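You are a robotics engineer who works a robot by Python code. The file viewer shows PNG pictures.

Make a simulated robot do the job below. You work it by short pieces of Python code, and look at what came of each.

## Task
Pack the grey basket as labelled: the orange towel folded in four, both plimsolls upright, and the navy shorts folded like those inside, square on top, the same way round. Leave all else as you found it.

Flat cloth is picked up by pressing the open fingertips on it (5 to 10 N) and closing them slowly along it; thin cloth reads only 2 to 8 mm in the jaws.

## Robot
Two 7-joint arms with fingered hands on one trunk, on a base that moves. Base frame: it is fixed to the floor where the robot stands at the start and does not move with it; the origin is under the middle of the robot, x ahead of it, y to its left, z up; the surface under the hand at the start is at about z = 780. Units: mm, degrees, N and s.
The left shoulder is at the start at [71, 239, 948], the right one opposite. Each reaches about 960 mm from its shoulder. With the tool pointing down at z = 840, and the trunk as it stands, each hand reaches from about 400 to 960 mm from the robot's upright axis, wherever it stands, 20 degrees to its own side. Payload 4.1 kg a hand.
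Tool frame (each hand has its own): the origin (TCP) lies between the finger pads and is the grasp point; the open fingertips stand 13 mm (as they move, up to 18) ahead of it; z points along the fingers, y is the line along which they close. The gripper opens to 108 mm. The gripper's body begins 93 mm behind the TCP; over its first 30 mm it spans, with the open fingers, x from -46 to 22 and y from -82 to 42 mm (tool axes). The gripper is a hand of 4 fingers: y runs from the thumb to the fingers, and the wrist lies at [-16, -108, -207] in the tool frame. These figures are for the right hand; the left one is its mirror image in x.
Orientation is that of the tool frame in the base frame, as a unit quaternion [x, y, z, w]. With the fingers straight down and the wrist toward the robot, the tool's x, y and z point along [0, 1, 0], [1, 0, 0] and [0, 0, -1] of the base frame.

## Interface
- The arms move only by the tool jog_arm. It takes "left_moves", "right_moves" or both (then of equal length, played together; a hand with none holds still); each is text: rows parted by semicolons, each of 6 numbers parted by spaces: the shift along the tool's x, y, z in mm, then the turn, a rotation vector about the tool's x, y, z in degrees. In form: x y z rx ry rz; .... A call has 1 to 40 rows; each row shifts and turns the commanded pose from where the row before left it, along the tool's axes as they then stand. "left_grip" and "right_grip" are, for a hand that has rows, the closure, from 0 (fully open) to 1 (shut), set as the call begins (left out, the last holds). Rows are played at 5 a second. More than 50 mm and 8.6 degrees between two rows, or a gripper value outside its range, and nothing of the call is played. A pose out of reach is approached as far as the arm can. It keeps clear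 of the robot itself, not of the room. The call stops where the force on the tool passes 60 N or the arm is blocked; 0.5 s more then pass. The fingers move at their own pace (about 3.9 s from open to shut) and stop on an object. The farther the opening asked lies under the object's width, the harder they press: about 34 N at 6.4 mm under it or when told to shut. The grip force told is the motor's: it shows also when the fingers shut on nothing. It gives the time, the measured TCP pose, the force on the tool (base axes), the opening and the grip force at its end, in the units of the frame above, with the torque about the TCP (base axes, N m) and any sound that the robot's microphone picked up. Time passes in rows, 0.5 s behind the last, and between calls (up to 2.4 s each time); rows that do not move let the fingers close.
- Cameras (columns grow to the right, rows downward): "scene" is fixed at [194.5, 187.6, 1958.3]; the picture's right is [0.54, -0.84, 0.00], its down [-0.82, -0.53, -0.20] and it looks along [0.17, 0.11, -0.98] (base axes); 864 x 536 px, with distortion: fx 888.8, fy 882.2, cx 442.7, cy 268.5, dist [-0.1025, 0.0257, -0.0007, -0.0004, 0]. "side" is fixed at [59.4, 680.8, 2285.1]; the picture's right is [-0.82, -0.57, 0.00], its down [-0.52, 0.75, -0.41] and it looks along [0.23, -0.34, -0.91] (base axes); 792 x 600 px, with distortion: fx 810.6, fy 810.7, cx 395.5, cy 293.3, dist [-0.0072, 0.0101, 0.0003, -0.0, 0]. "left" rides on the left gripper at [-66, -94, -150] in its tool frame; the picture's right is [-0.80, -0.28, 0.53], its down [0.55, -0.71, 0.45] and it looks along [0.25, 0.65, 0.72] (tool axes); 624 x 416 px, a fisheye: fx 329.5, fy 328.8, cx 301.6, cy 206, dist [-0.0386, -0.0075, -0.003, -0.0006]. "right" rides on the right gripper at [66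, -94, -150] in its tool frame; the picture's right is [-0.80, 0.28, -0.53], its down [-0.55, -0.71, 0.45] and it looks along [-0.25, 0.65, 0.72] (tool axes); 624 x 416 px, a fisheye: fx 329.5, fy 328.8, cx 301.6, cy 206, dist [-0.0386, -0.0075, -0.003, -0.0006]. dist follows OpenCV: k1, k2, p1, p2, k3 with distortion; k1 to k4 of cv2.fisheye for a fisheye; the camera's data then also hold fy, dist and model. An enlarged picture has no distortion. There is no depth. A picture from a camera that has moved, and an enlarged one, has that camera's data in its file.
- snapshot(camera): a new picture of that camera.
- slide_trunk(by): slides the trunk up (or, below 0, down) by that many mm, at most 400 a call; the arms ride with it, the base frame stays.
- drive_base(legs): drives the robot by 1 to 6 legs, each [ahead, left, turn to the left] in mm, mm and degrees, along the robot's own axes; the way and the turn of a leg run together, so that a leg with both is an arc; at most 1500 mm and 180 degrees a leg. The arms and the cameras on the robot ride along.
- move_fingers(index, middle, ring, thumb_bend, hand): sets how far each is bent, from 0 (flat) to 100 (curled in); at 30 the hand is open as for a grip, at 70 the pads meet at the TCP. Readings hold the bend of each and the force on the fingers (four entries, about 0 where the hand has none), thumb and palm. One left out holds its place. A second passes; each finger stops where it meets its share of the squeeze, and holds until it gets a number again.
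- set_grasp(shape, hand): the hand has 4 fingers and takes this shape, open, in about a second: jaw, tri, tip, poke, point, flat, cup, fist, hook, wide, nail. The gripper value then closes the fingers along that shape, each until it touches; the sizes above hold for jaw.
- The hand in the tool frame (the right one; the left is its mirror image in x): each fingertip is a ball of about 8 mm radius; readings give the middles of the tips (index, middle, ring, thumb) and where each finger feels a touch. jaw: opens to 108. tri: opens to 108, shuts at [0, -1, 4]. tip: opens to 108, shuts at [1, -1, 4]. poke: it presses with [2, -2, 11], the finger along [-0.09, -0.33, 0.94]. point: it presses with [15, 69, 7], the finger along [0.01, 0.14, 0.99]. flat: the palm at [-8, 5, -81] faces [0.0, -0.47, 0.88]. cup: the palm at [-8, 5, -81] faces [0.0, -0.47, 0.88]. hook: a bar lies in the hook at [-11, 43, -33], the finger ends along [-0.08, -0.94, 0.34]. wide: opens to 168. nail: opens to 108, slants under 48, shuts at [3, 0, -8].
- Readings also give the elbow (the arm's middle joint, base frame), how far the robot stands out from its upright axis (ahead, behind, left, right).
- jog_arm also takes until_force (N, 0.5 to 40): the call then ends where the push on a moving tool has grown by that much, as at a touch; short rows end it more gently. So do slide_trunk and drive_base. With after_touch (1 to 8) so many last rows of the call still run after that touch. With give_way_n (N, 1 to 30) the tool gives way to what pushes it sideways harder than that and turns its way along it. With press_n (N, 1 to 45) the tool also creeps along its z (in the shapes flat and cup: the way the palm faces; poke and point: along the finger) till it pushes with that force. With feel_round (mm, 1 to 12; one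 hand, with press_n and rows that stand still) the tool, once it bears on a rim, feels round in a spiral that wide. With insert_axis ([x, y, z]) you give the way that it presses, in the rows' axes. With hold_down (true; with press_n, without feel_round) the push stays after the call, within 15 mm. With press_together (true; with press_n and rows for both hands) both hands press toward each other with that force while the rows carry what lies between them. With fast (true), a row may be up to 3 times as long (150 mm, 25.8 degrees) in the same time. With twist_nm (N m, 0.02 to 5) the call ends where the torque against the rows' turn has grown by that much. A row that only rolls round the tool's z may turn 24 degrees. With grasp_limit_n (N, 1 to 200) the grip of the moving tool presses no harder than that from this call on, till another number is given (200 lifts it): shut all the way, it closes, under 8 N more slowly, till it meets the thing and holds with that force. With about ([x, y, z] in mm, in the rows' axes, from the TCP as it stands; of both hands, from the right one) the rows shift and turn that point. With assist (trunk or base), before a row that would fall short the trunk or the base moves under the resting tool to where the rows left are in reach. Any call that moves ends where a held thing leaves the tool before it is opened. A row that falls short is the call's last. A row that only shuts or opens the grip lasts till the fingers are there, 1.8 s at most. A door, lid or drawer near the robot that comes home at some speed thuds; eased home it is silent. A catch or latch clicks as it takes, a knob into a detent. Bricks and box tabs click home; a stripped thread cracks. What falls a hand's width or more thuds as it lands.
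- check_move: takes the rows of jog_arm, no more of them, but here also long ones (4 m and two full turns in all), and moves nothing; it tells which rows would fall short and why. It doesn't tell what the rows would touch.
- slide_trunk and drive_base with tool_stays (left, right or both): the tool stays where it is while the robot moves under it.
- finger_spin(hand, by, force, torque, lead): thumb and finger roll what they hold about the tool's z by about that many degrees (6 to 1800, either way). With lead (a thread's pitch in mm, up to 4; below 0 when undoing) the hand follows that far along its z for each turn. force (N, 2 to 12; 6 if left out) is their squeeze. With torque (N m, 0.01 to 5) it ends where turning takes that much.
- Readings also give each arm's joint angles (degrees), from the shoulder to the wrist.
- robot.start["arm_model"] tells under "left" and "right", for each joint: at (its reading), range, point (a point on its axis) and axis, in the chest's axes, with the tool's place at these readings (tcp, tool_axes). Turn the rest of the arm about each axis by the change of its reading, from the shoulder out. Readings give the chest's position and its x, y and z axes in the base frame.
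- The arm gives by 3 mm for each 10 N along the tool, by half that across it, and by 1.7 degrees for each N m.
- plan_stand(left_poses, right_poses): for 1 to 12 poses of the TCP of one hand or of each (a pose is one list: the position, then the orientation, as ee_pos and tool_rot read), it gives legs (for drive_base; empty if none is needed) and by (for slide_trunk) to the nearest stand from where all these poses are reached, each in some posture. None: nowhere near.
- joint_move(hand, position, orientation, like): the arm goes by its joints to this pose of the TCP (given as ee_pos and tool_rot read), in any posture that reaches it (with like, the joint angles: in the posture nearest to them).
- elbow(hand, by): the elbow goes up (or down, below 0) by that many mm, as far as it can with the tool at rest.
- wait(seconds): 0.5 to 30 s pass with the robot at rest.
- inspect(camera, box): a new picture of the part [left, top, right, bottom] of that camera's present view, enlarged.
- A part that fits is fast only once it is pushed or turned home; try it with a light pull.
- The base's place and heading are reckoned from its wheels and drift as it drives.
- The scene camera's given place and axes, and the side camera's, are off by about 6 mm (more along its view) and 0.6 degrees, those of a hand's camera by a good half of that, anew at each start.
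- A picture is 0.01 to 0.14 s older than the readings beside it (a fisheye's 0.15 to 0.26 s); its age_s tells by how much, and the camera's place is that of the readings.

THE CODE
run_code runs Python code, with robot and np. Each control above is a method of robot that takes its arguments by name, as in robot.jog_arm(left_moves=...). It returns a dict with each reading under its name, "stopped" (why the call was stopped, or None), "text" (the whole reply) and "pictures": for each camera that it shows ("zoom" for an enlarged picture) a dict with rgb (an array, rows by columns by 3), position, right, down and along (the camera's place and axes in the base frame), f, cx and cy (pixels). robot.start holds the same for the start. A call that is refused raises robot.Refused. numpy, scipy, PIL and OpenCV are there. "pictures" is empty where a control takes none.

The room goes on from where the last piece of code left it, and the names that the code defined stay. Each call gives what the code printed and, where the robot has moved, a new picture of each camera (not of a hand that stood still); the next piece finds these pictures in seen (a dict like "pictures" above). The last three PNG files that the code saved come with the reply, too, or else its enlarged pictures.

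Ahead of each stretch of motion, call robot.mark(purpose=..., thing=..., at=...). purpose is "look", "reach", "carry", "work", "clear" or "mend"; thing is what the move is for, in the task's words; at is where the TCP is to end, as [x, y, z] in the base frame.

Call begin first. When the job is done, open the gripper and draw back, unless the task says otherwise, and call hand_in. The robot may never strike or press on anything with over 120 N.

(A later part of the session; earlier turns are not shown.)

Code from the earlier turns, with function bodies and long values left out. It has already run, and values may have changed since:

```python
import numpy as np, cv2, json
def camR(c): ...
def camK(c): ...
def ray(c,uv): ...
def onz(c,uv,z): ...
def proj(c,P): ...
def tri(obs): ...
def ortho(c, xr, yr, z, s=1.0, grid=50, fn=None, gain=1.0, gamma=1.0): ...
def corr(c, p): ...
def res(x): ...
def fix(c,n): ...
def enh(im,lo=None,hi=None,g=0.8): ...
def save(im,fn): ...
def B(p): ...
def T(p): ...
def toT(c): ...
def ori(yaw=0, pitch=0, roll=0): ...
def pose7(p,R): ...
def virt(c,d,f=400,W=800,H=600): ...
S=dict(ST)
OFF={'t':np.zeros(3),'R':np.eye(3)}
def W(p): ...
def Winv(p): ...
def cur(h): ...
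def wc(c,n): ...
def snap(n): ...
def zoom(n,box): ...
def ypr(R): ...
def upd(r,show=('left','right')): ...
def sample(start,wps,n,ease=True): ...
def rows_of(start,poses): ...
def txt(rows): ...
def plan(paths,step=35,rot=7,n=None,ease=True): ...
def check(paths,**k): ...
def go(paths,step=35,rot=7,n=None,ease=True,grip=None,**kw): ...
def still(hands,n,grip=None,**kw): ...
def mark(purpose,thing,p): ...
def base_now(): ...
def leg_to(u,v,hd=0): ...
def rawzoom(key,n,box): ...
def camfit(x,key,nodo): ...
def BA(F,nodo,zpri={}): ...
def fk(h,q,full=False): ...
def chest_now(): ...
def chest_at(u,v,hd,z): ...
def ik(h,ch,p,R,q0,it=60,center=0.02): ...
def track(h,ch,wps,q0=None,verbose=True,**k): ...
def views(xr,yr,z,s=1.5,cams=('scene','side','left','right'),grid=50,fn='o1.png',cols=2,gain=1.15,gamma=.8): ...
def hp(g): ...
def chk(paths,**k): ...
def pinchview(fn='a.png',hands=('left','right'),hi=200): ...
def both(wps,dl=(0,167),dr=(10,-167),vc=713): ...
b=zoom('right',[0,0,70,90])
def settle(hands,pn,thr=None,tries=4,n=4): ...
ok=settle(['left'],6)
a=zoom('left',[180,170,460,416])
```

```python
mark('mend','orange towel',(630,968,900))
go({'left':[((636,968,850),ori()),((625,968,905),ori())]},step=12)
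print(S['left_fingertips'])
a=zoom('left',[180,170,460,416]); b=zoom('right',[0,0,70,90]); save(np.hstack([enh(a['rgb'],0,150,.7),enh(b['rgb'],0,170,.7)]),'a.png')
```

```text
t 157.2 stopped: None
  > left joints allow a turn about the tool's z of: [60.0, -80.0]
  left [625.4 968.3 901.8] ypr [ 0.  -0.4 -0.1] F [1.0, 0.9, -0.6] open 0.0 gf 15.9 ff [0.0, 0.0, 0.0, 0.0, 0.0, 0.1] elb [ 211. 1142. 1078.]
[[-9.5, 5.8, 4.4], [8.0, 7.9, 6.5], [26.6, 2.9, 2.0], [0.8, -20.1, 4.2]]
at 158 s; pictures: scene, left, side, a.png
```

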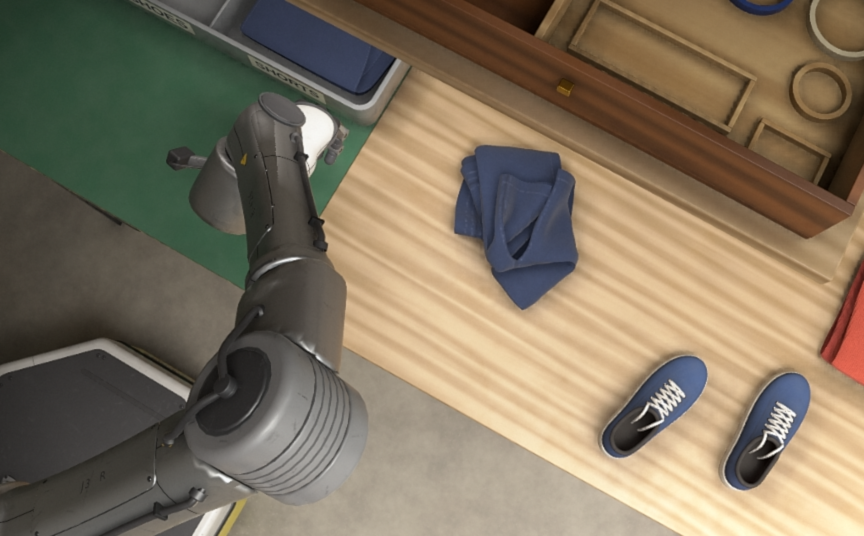

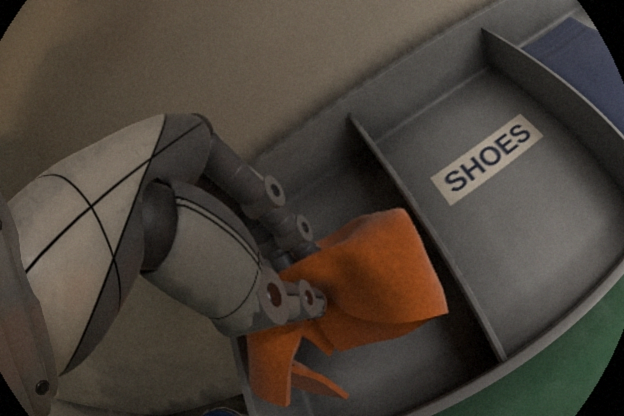

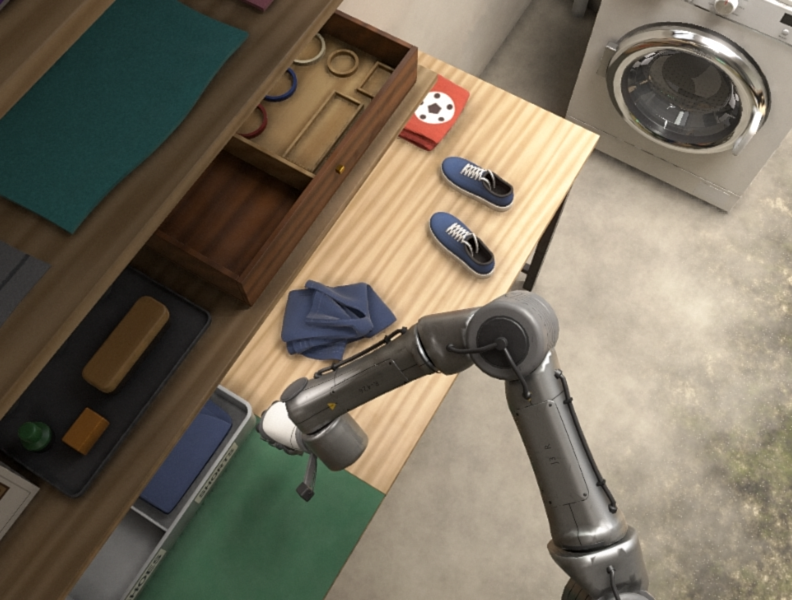

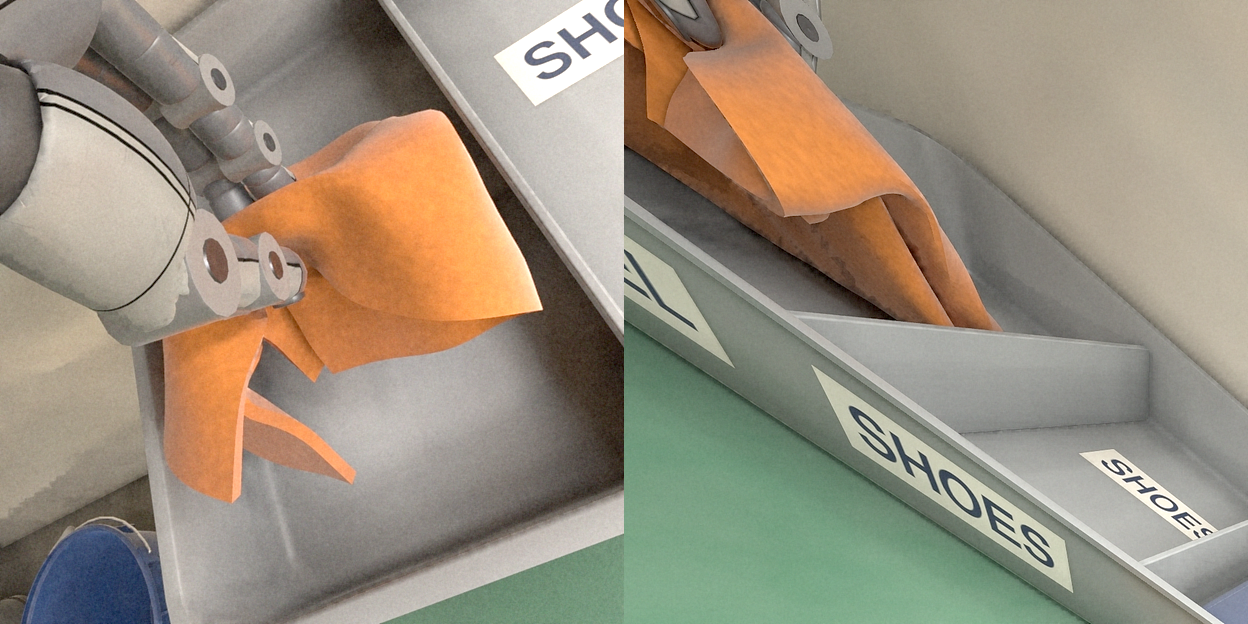

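```python
pth={'left':[((600,968,985),ori(0,5)),((500,950,1015),ori(-15,5)),((400,800,990),ori(-65,3)),((390,690,950),ori(-90,0))]}
chk({'left':pth['left']+[((390,700,900),ori(-90)),((390,800,812),ori(-90,8))]},n=40)
mark('mend','orange towel',(390,800,812))
go(pth,step=24,rot=6)
go({'left':[((390,690,915),ori(-90)),((390,725,872),ori(-90,4)),((390,770,832),ori(-90,8)),((390,805,814),ori(-90,5))]},step=14)
vv=views((250,540),(560,960),795,s=1.7)
```

```text
40 rows: ['every row is in reach']
t 164.8 stopped: None
  > left joints allow a turn about the tool's z of: [160.0, -190.0]
  left [388.6 689.7 950.4] ypr [-90.1   0.3  -0. ] F [-2.1, 0.2, 3.3] open 0.0 gf 16.0 ff [0.0, 0.0, 0.1, 0.0, 0.0, 0.0] elb [ 235. 1096. 1097.]
t 169.3 stopped: None
  > left joints allow a turn about the tool's z of: [160.0, -170.0]
  left [390.5 804.4 816.7] ypr [-89.7   5.    0.2] F [1.0, -2.9, 6.4] open 0.0 gf 16.2 ff [0.1, 0.0, 0.0, 0.1, 0.1, 0.0] elb [ 168. 1185. 1021.]
at 169 s; pictures: scene, left, side, o1.png
```

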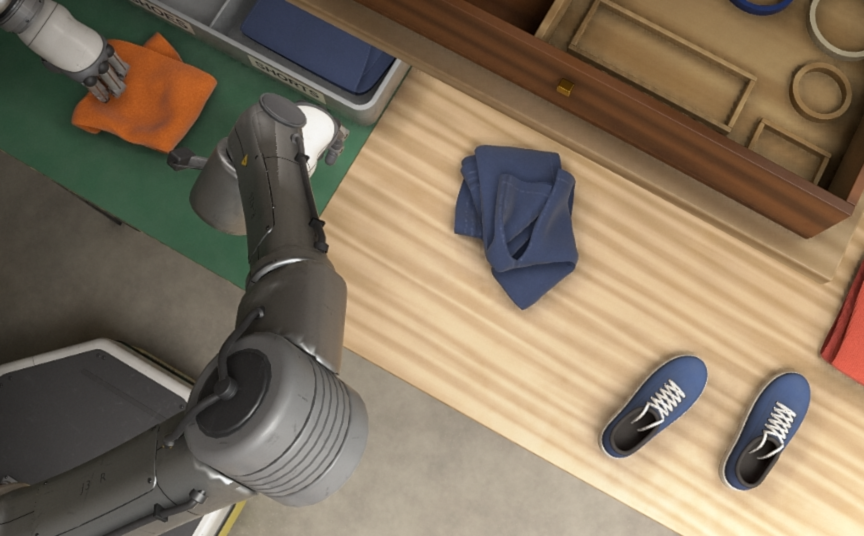

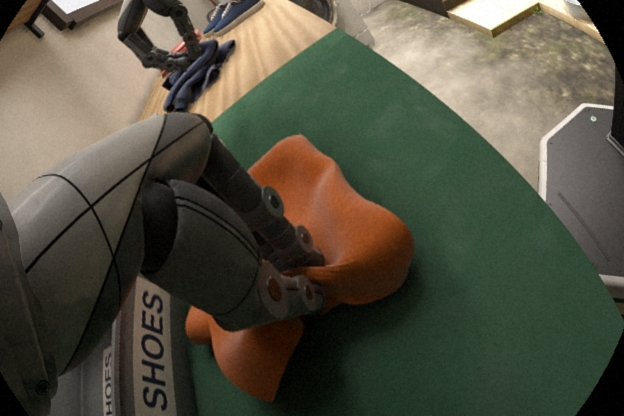

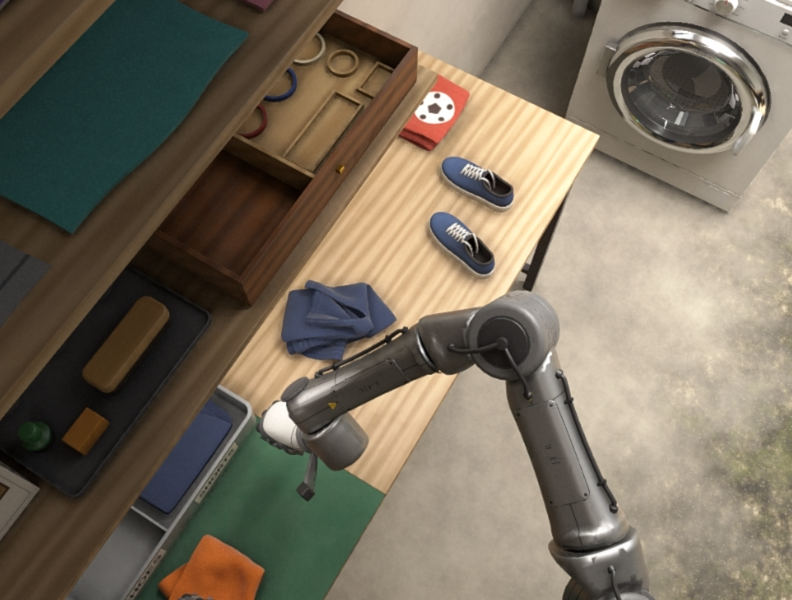

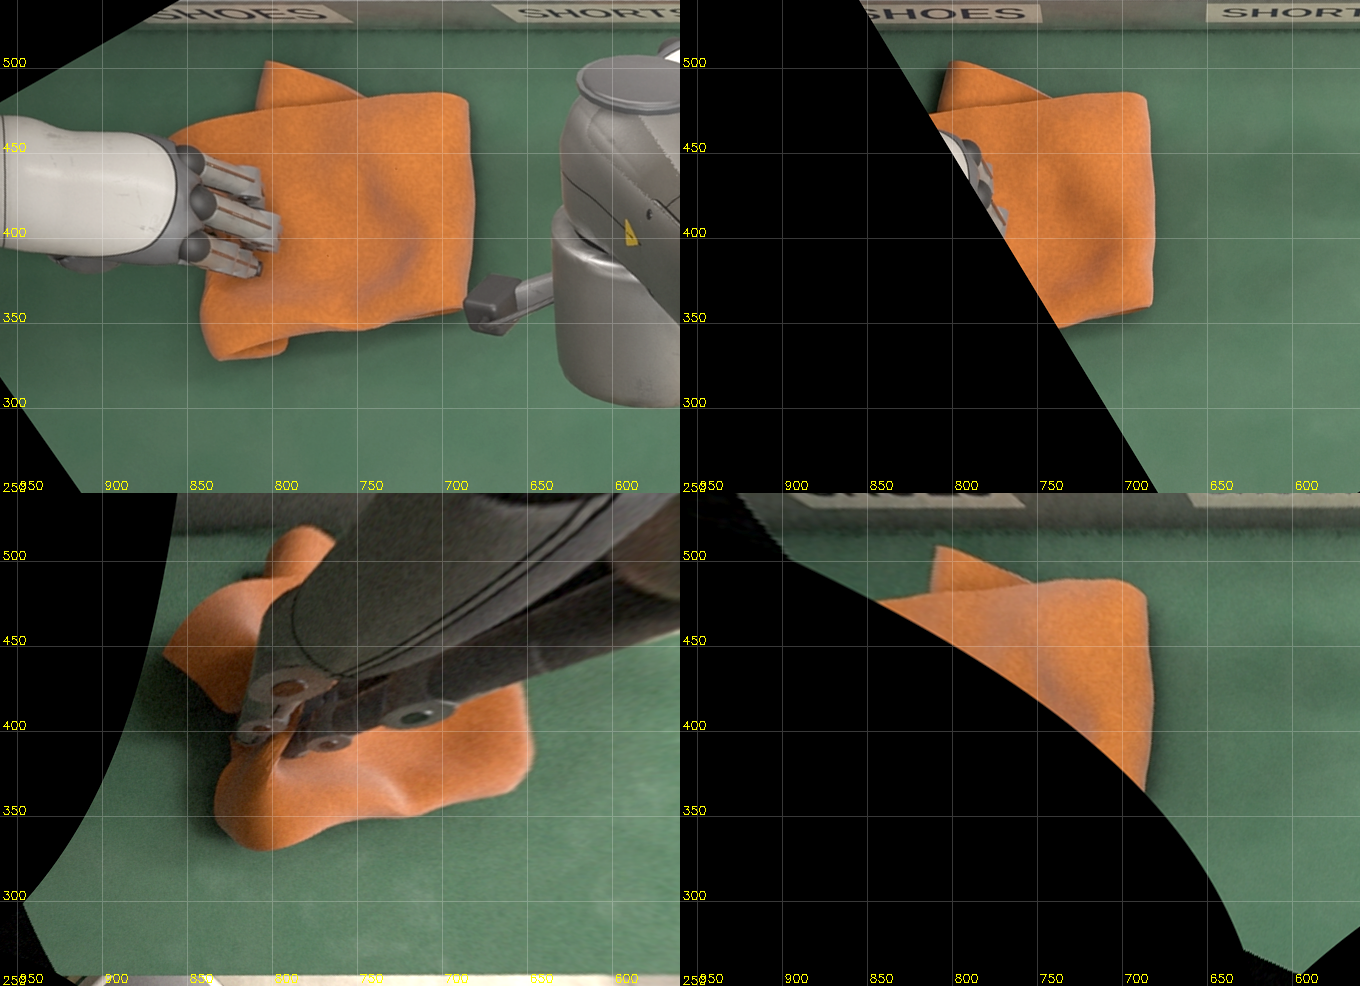

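```python
mark('mend','orange towel',(420,860,880))
go({'left':[((390,805,822),ori(-90,5))]},n=3,grip=0.62)
go({'left':[((390,808,860),ori(-85,0)),((400,880,900),ori(-30,0)),((400,920,900),ori(0,0))]},step=25,rot=8)
vv=views((250,540),(600,960),797,s=1.9,cams=('scene','left'))
a=zoom('left',[290,120,560,340]); b=zoom('scene',[50,10,240,170]); save(enh(a['rgb'],0,220,.85),'a.png'); save(enh(b['rgb'],0,220,.85),'b.png')
```

```text
t 170.6 stopped: None
  > left joints allow a turn about the tool's z of: [160.0, -170.0]
  left [389.6 806.5 819.8] ypr [-90.2   4.6  -0.1] F [-0.4, 2.0, 1.1] open 44.5 gf 0.0 ff [0.1, 0.0, 0.0, 0.0, 0.0, 0.0] elb [ 169. 1184. 1024.]
t 171.7 stopped: stopped in row 3 (left hand): the held thing left the tool; the commanded pose is now the measured one
  > left joints allow a turn about the tool's z of: [170.0, -160.0]
  > stopped in row 3 (left hand): the held thing left the tool; the commanded pose is now the measured one
  left [390.6 809.4 865.7] ypr [-81.1  -0.   -0.1] F [0.4, 0.6, 1.0] open 37.0 gf 0.1 ff [0.0, 0.0, 0.0, 0.0, 0.0, 0.0] elb [ 175. 1191. 1060.]
at 172 s; pictures: scene, left, side, o1.png, a.png, b.png
```

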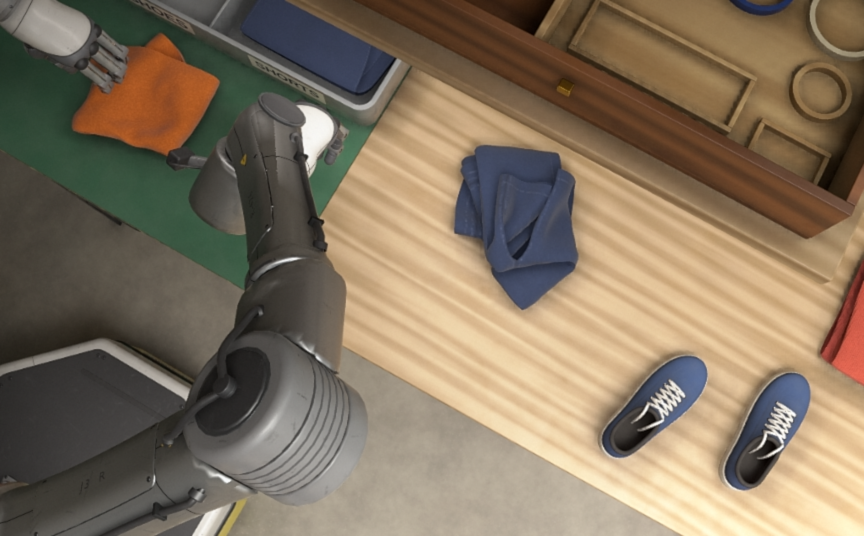

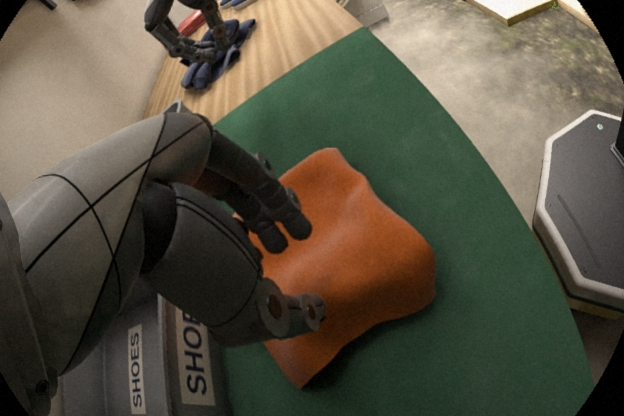

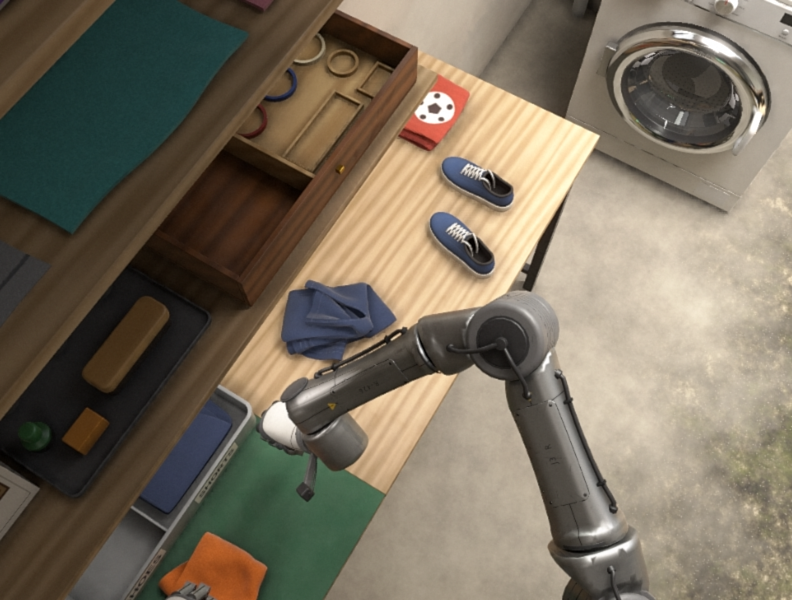

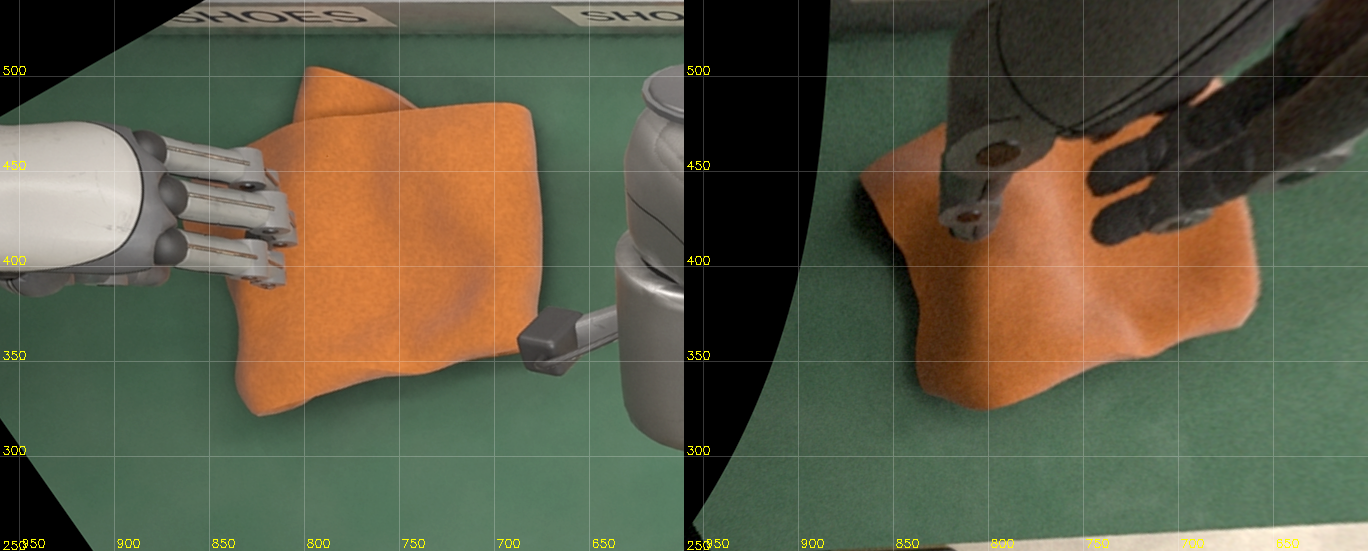

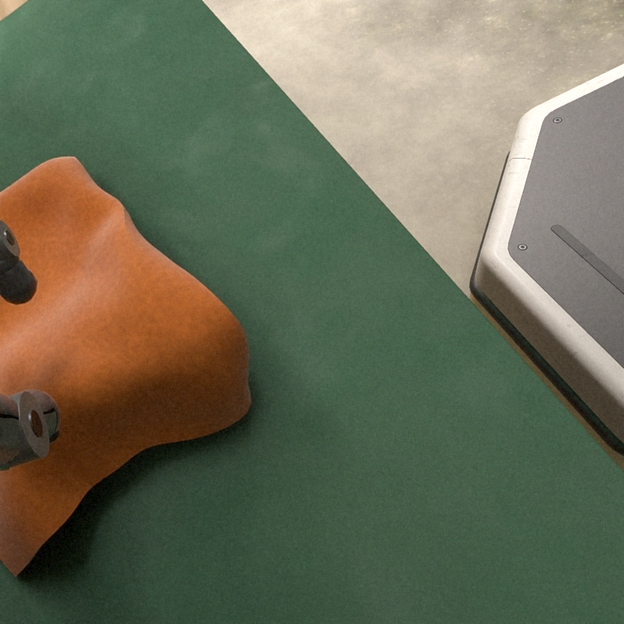

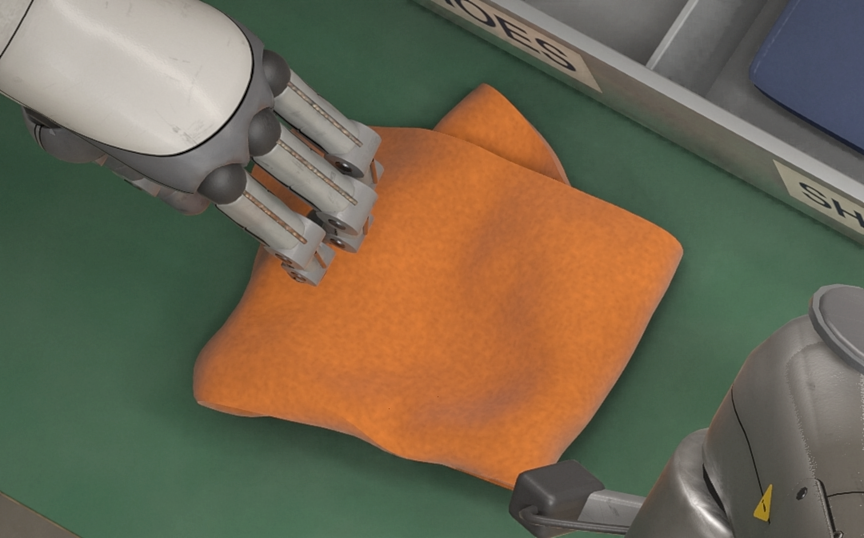

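```python
mark('mend','orange towel',(425,850,860))
go({'left':[((400,850,880),ori(-35,0)),((415,860,872),ori(18,0))]},step=25,rot=8.4,grip=0.62)
vv=views((300,540),(700,940),797,s=2.8,cams=('scene','left'))
a=zoom('left',[240,120,460,340]); b=zoom('scene',[50,10,200,140]); c=zoom('right',[0,20,110,200]); save(np.hstack([enh(a['rgb'],0,220,.85),enh(c['rgb'],0,220,.85)]),'a.png'); save(enh(b['rgb'],0,220,.85),'b.png')
```

```text
t 175.1 stopped: None
  > left joints allow a turn about the tool's z of: [260.0, -70.0]
  left [415.2 860.  871.9] ypr [17.9 -0.1  0.1] F [-1.2, 1.8, 1.4] open 38.4 gf 0.0 ff [0.0, 0.0, 0.0, 0.0, 0.0, 0.0] elb [ 180. 1148.  994.]
at 175 s; pictures: scene, left, side, o1.png, a.png, b.png
```

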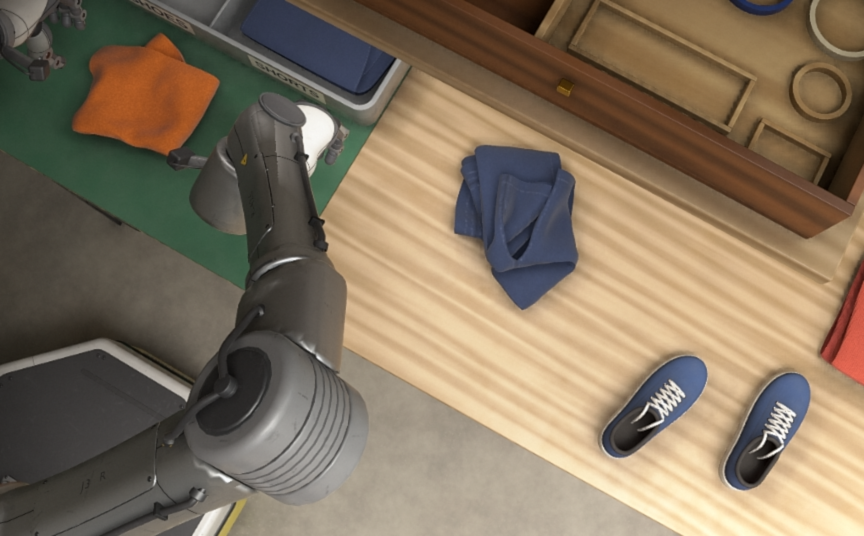

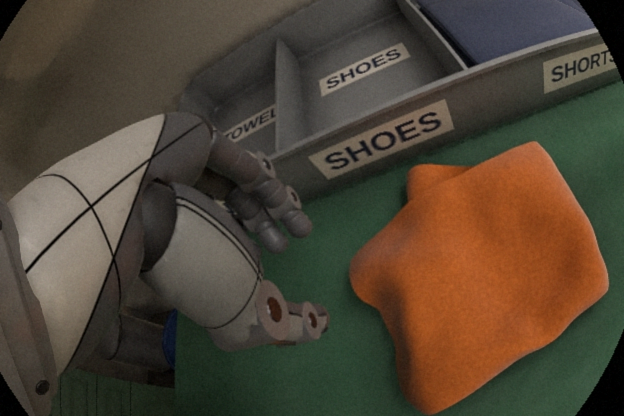

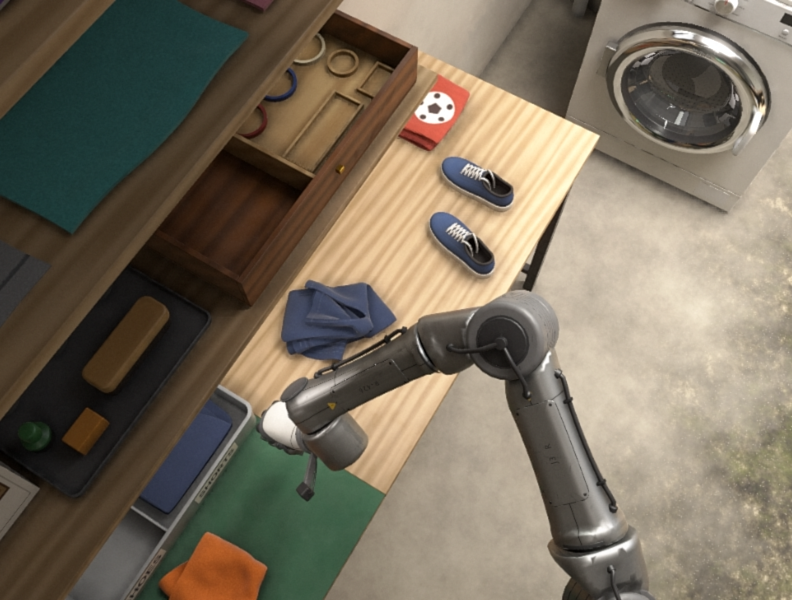

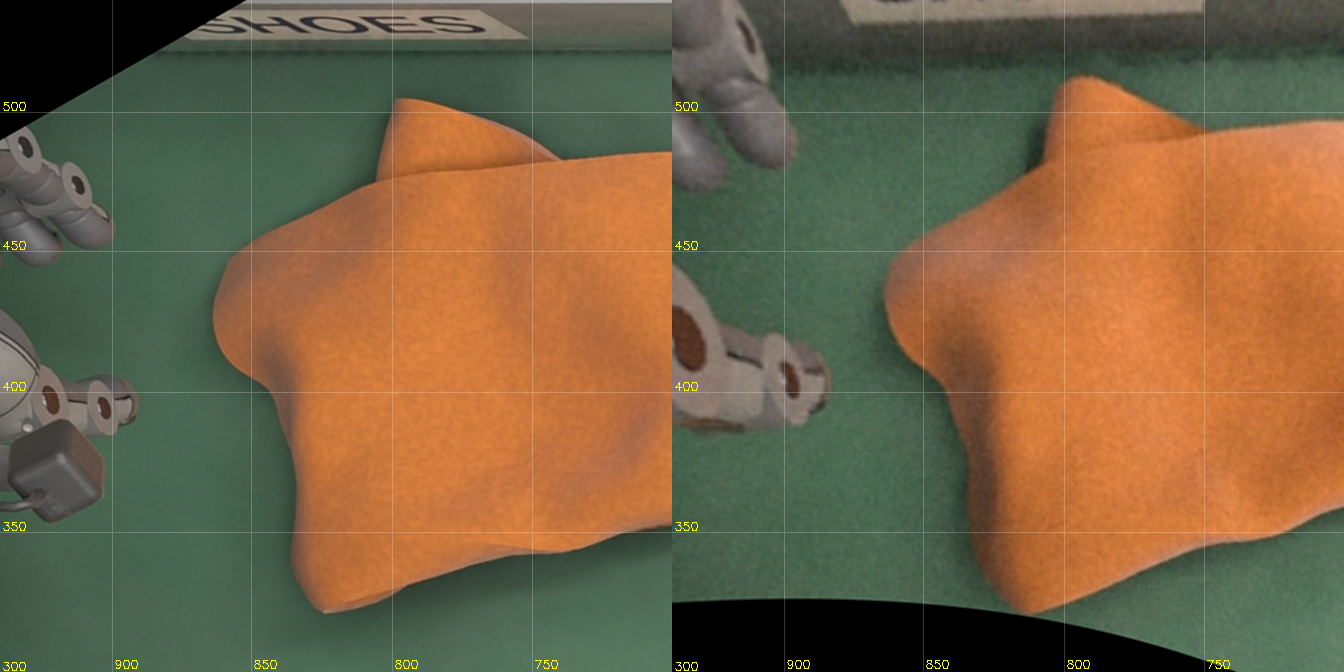

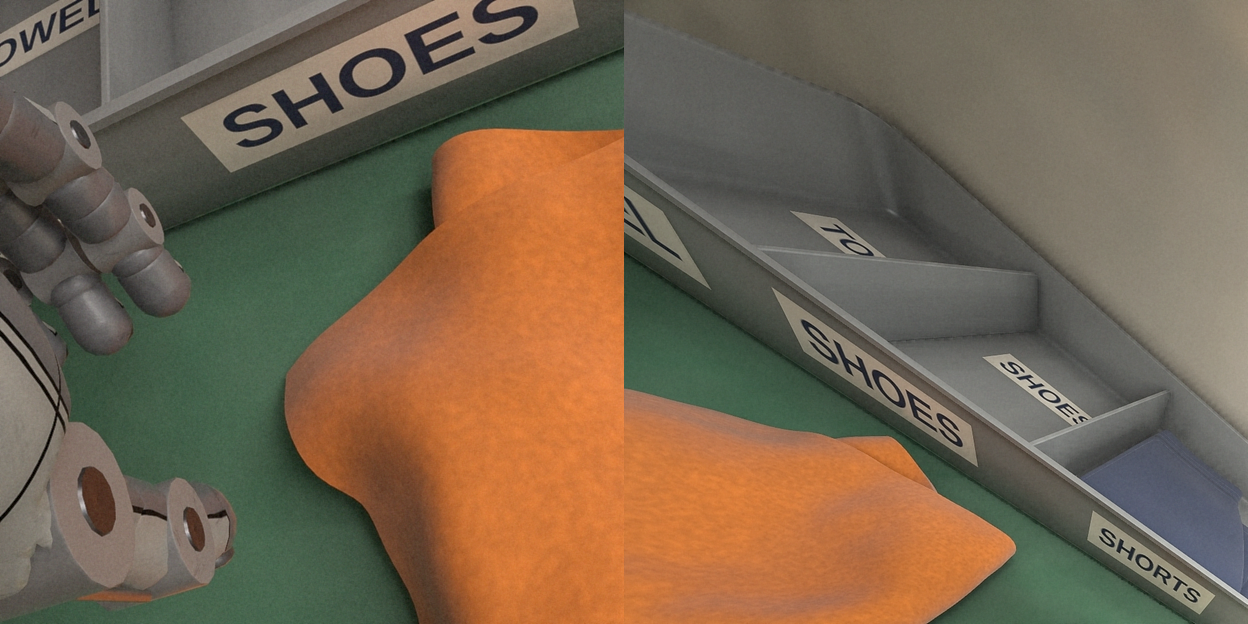

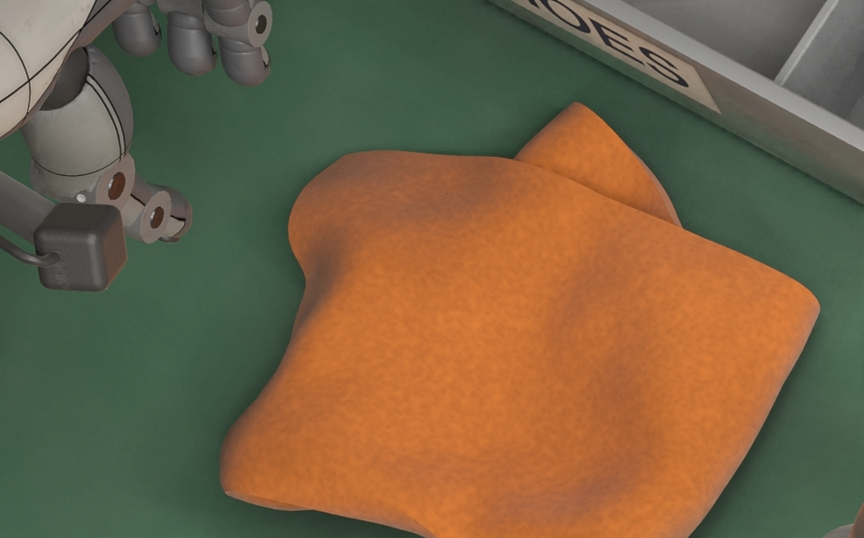

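```python
mark('mend','orange towel',(427,846,797))
go({'left':[((425,848,830),ori(12)),((427,846,798),ori(12))]},step=16,grip=0.48)
ok=settle(['left'],4.5,thr=3,n=3); print(ok)
still(['left'],6,grip=1.0,press_n=4,grasp_limit_n=16)
print(S['left_fingertips']); pinchview(hands=('left',))
```

```text
t 176.7 stopped: None
  > left joints allow a turn about the tool's z of: [250.0, -80.0]
  left [427.1 845.5 798.2] ypr [12.1  0.2 -0.1] F [-0.8, 0.0, 1.5] open 52.6 gf 0.0 ff [0.0, 0.0, 0.0, 0.0, 0.1, 0.0] elb [ 167. 1144.  963.]
t 177.7 stopped: None
  > left joints allow a turn about the tool's z of: [250.0, -80.0]
  left [427.  845.7 795.3] ypr [12.1  0.2 -0.1] F [0.3, 0.5, 1.2] open 52.6 gf 0.0 ff [0.0, 0.0, 0.0, 0.0, 0.0, 0.1] elb [ 166. 1144.  962.]
t 178.5 stopped: None
  > left joints allow a turn about the tool's z of: [250.0, -80.0]
  left [427.  845.  793.6] ypr [12.1  0.2 -0.3] F [-0.1, 1.0, 2.0] open 52.6 gf 0.0 ff [0.0, 0.2, 0.0, 0.1, 0.1, 0.0] elb [ 166. 1143.  961.]
t 179.4 stopped: None
  > left joints allow a turn about the tool's z of: [250.0, -80.0]
  left [427.1 845.3 792.9] ypr [12.1  0.3 -0.2] F [0.0, 0.7, 3.7] open 56.3 gf 0.1 ff [1.5, 0.0, 0.1, 0.0, 0.0, 0.1] elb [ 165. 1144.  960.]
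True
t 183.5 stopped: None
  > left joints allow a turn about the tool's z of: [250.0, -80.0]
  left [426.8 845.6 794. ] ypr [12.1  0.2 -0.1] F [-0.6, 1.9, 3.8] open 0.0 gf 16.5 ff [0.1, 0.0, 0.0, 0.1, 2.3, 0.1] elb [ 165. 1144.  960.]
[[-8.0, 2.9, 6.0], [10.8, 0.7, 5.0], [26.8, -0.4, 1.2], [-0.4, -11.6, 4.6]]
at 184 s; pictures: scene, left, side, a.png
```

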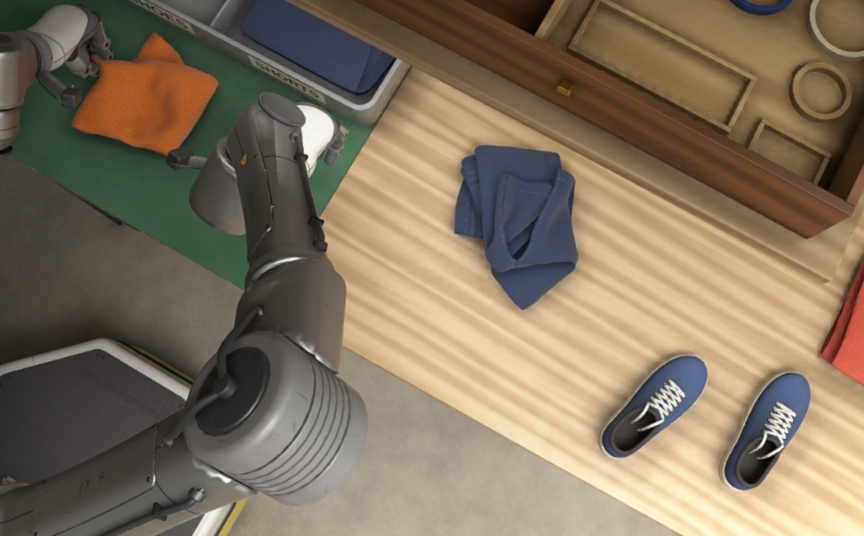

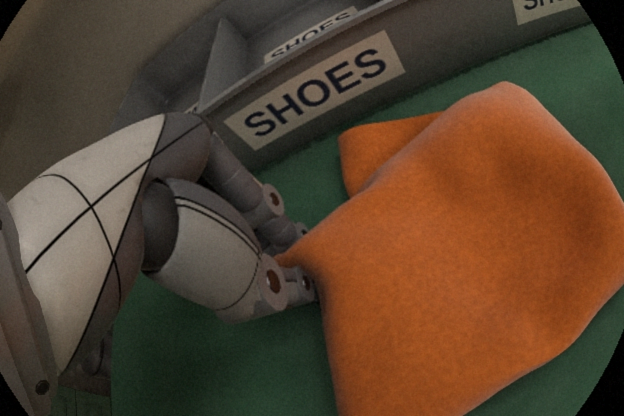

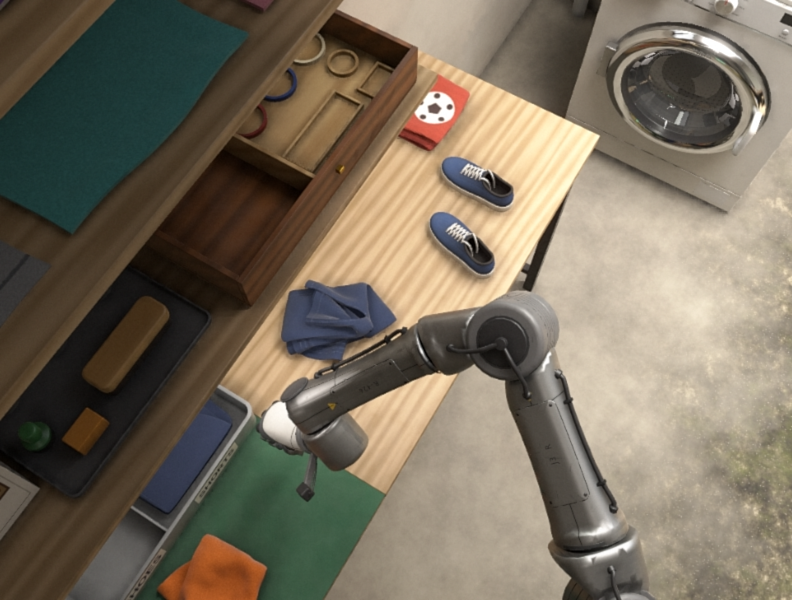

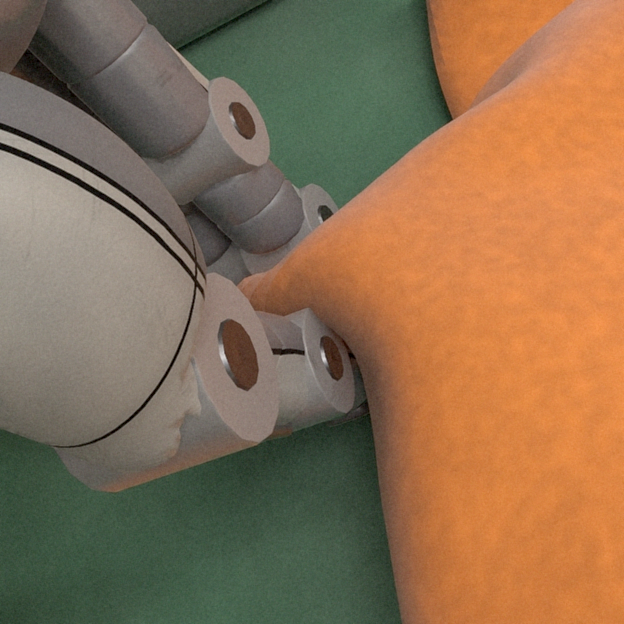

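```python
mark('mend','orange towel',(410,830,960))
go({'left':[((427,846,825),ori(12)),((420,838,890),ori(6)),((410,830,960),ori(0,8))]},step=14)
print(S['left_fingertips'])
a=zoom('left',[220,120,540,400]); b=zoom('scene',[20,0,240,170]); c=zoom('right',[0,0,110,220]); save(np.hstack([enh(a['rgb'],0,220,.85),enh(c['rgb'],0,220,.85)]),'a.png'); save(enh(b['rgb'],0,220,.85),'b.png')
```

```text
t 187.2 stopped: None
  > left joints allow a turn about the tool's z of: [250.0, -80.0]
  left [410.5 829.8 958.5] ypr [0.  7.7 0. ] F [0.0, 1.5, 1.2] open 0.0 gf 16.2 ff [0.1, 0.0, 0.0, 0.0, 0.0, 0.0] elb [ 192. 1159. 1039.]
[[-8.0, 2.9, 6.0], [10.8, 0.7, 5.0], [26.8, -0.4, 1.2], [-0.9, -10.9, 3.2]]
at 188 s; pictures: scene, left, side, a.png, b.png
```

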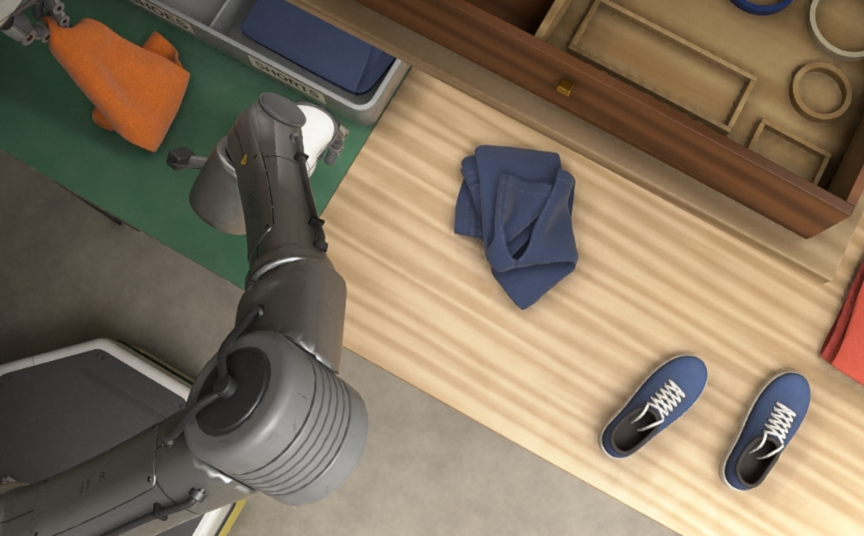

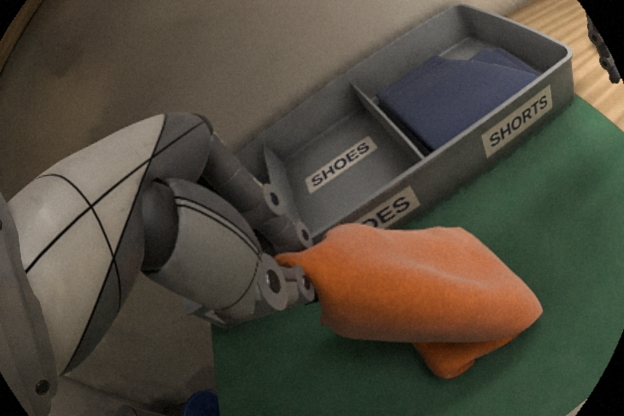

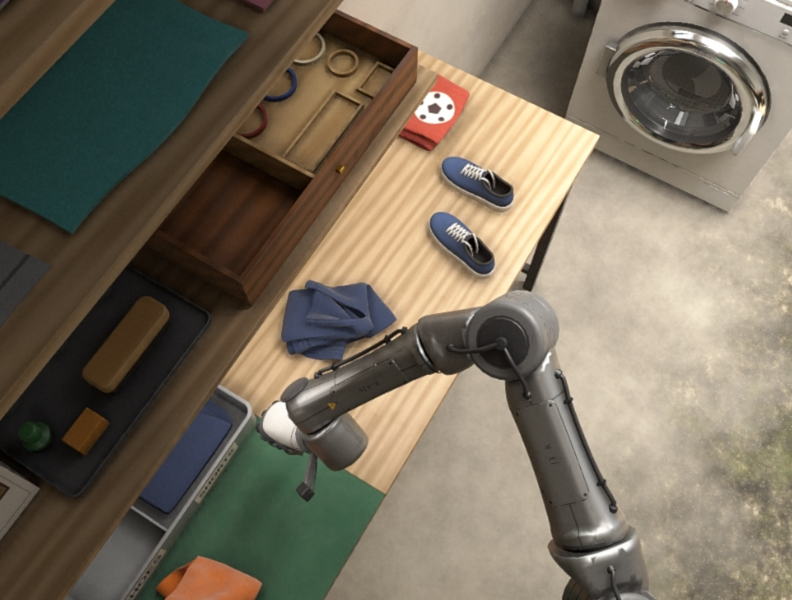

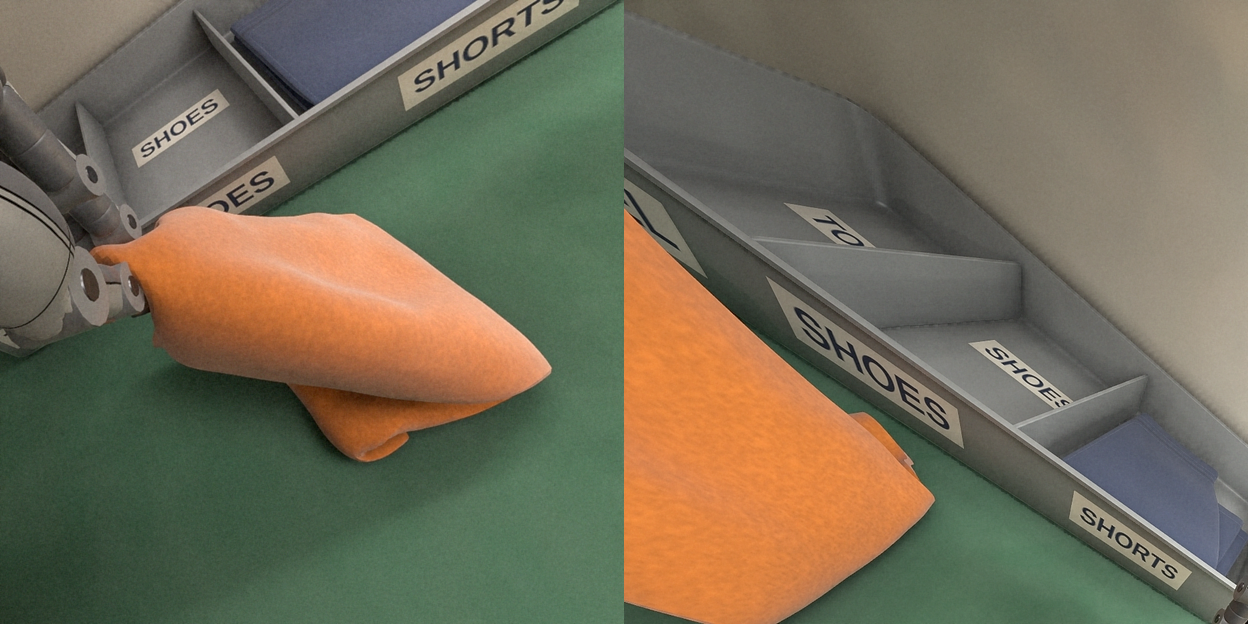

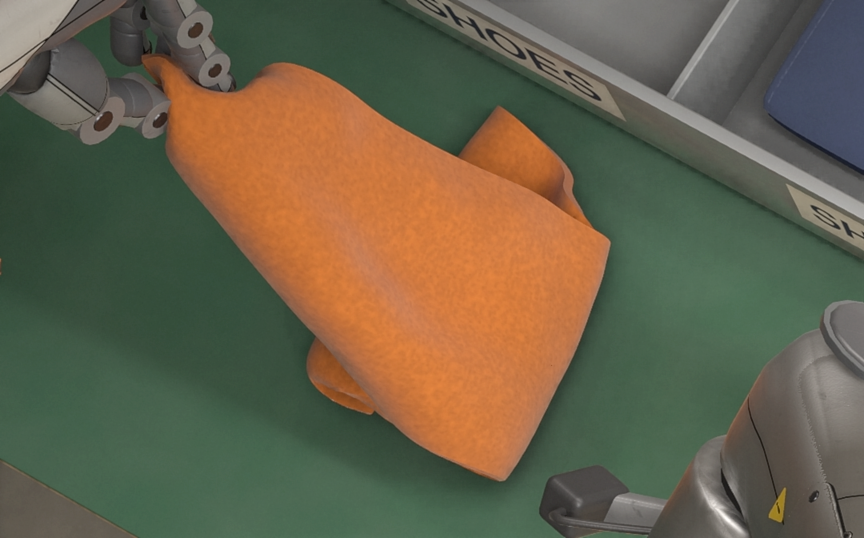

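```python
pth={'left':[((390,800,1050),ori(-5,18)),((365,790,1140),ori(-10,30)),((360,790,1215),ori(-10,38))]}
chk(pth,step=18)
mark('mend','orange towel',(360,790,1215))
go(pth,step=18)
b=zoom('scene',[0,0,260,220]); c=zoom('right',[0,0,160,416]); a=zoom('left',[220,170,500,416]); save(np.hstack([enh(a['rgb'],0,220,.8),enh(c['rgb'],0,220,.8)]),'a.png'); save(enh(b['rgb'],0,220,.8),'b.png')
```

```text
19 rows: ['every row is in reach']
t 192.0 stopped: None
  > left joints allow a turn about the tool's z of: [260.0, -70.0]
  left [ 359.7  790.6 1215.2] ypr [-10.1  38.    0.1] F [0.3, 1.5, 0.3] open 0.0 gf 16.1 ff [0.1, 0.0, 0.0, 0.1, 0.0, 0.0] elb [ 219. 1139. 1157.]
at 193 s; pictures: scene, left, side, a.png, b.png
```

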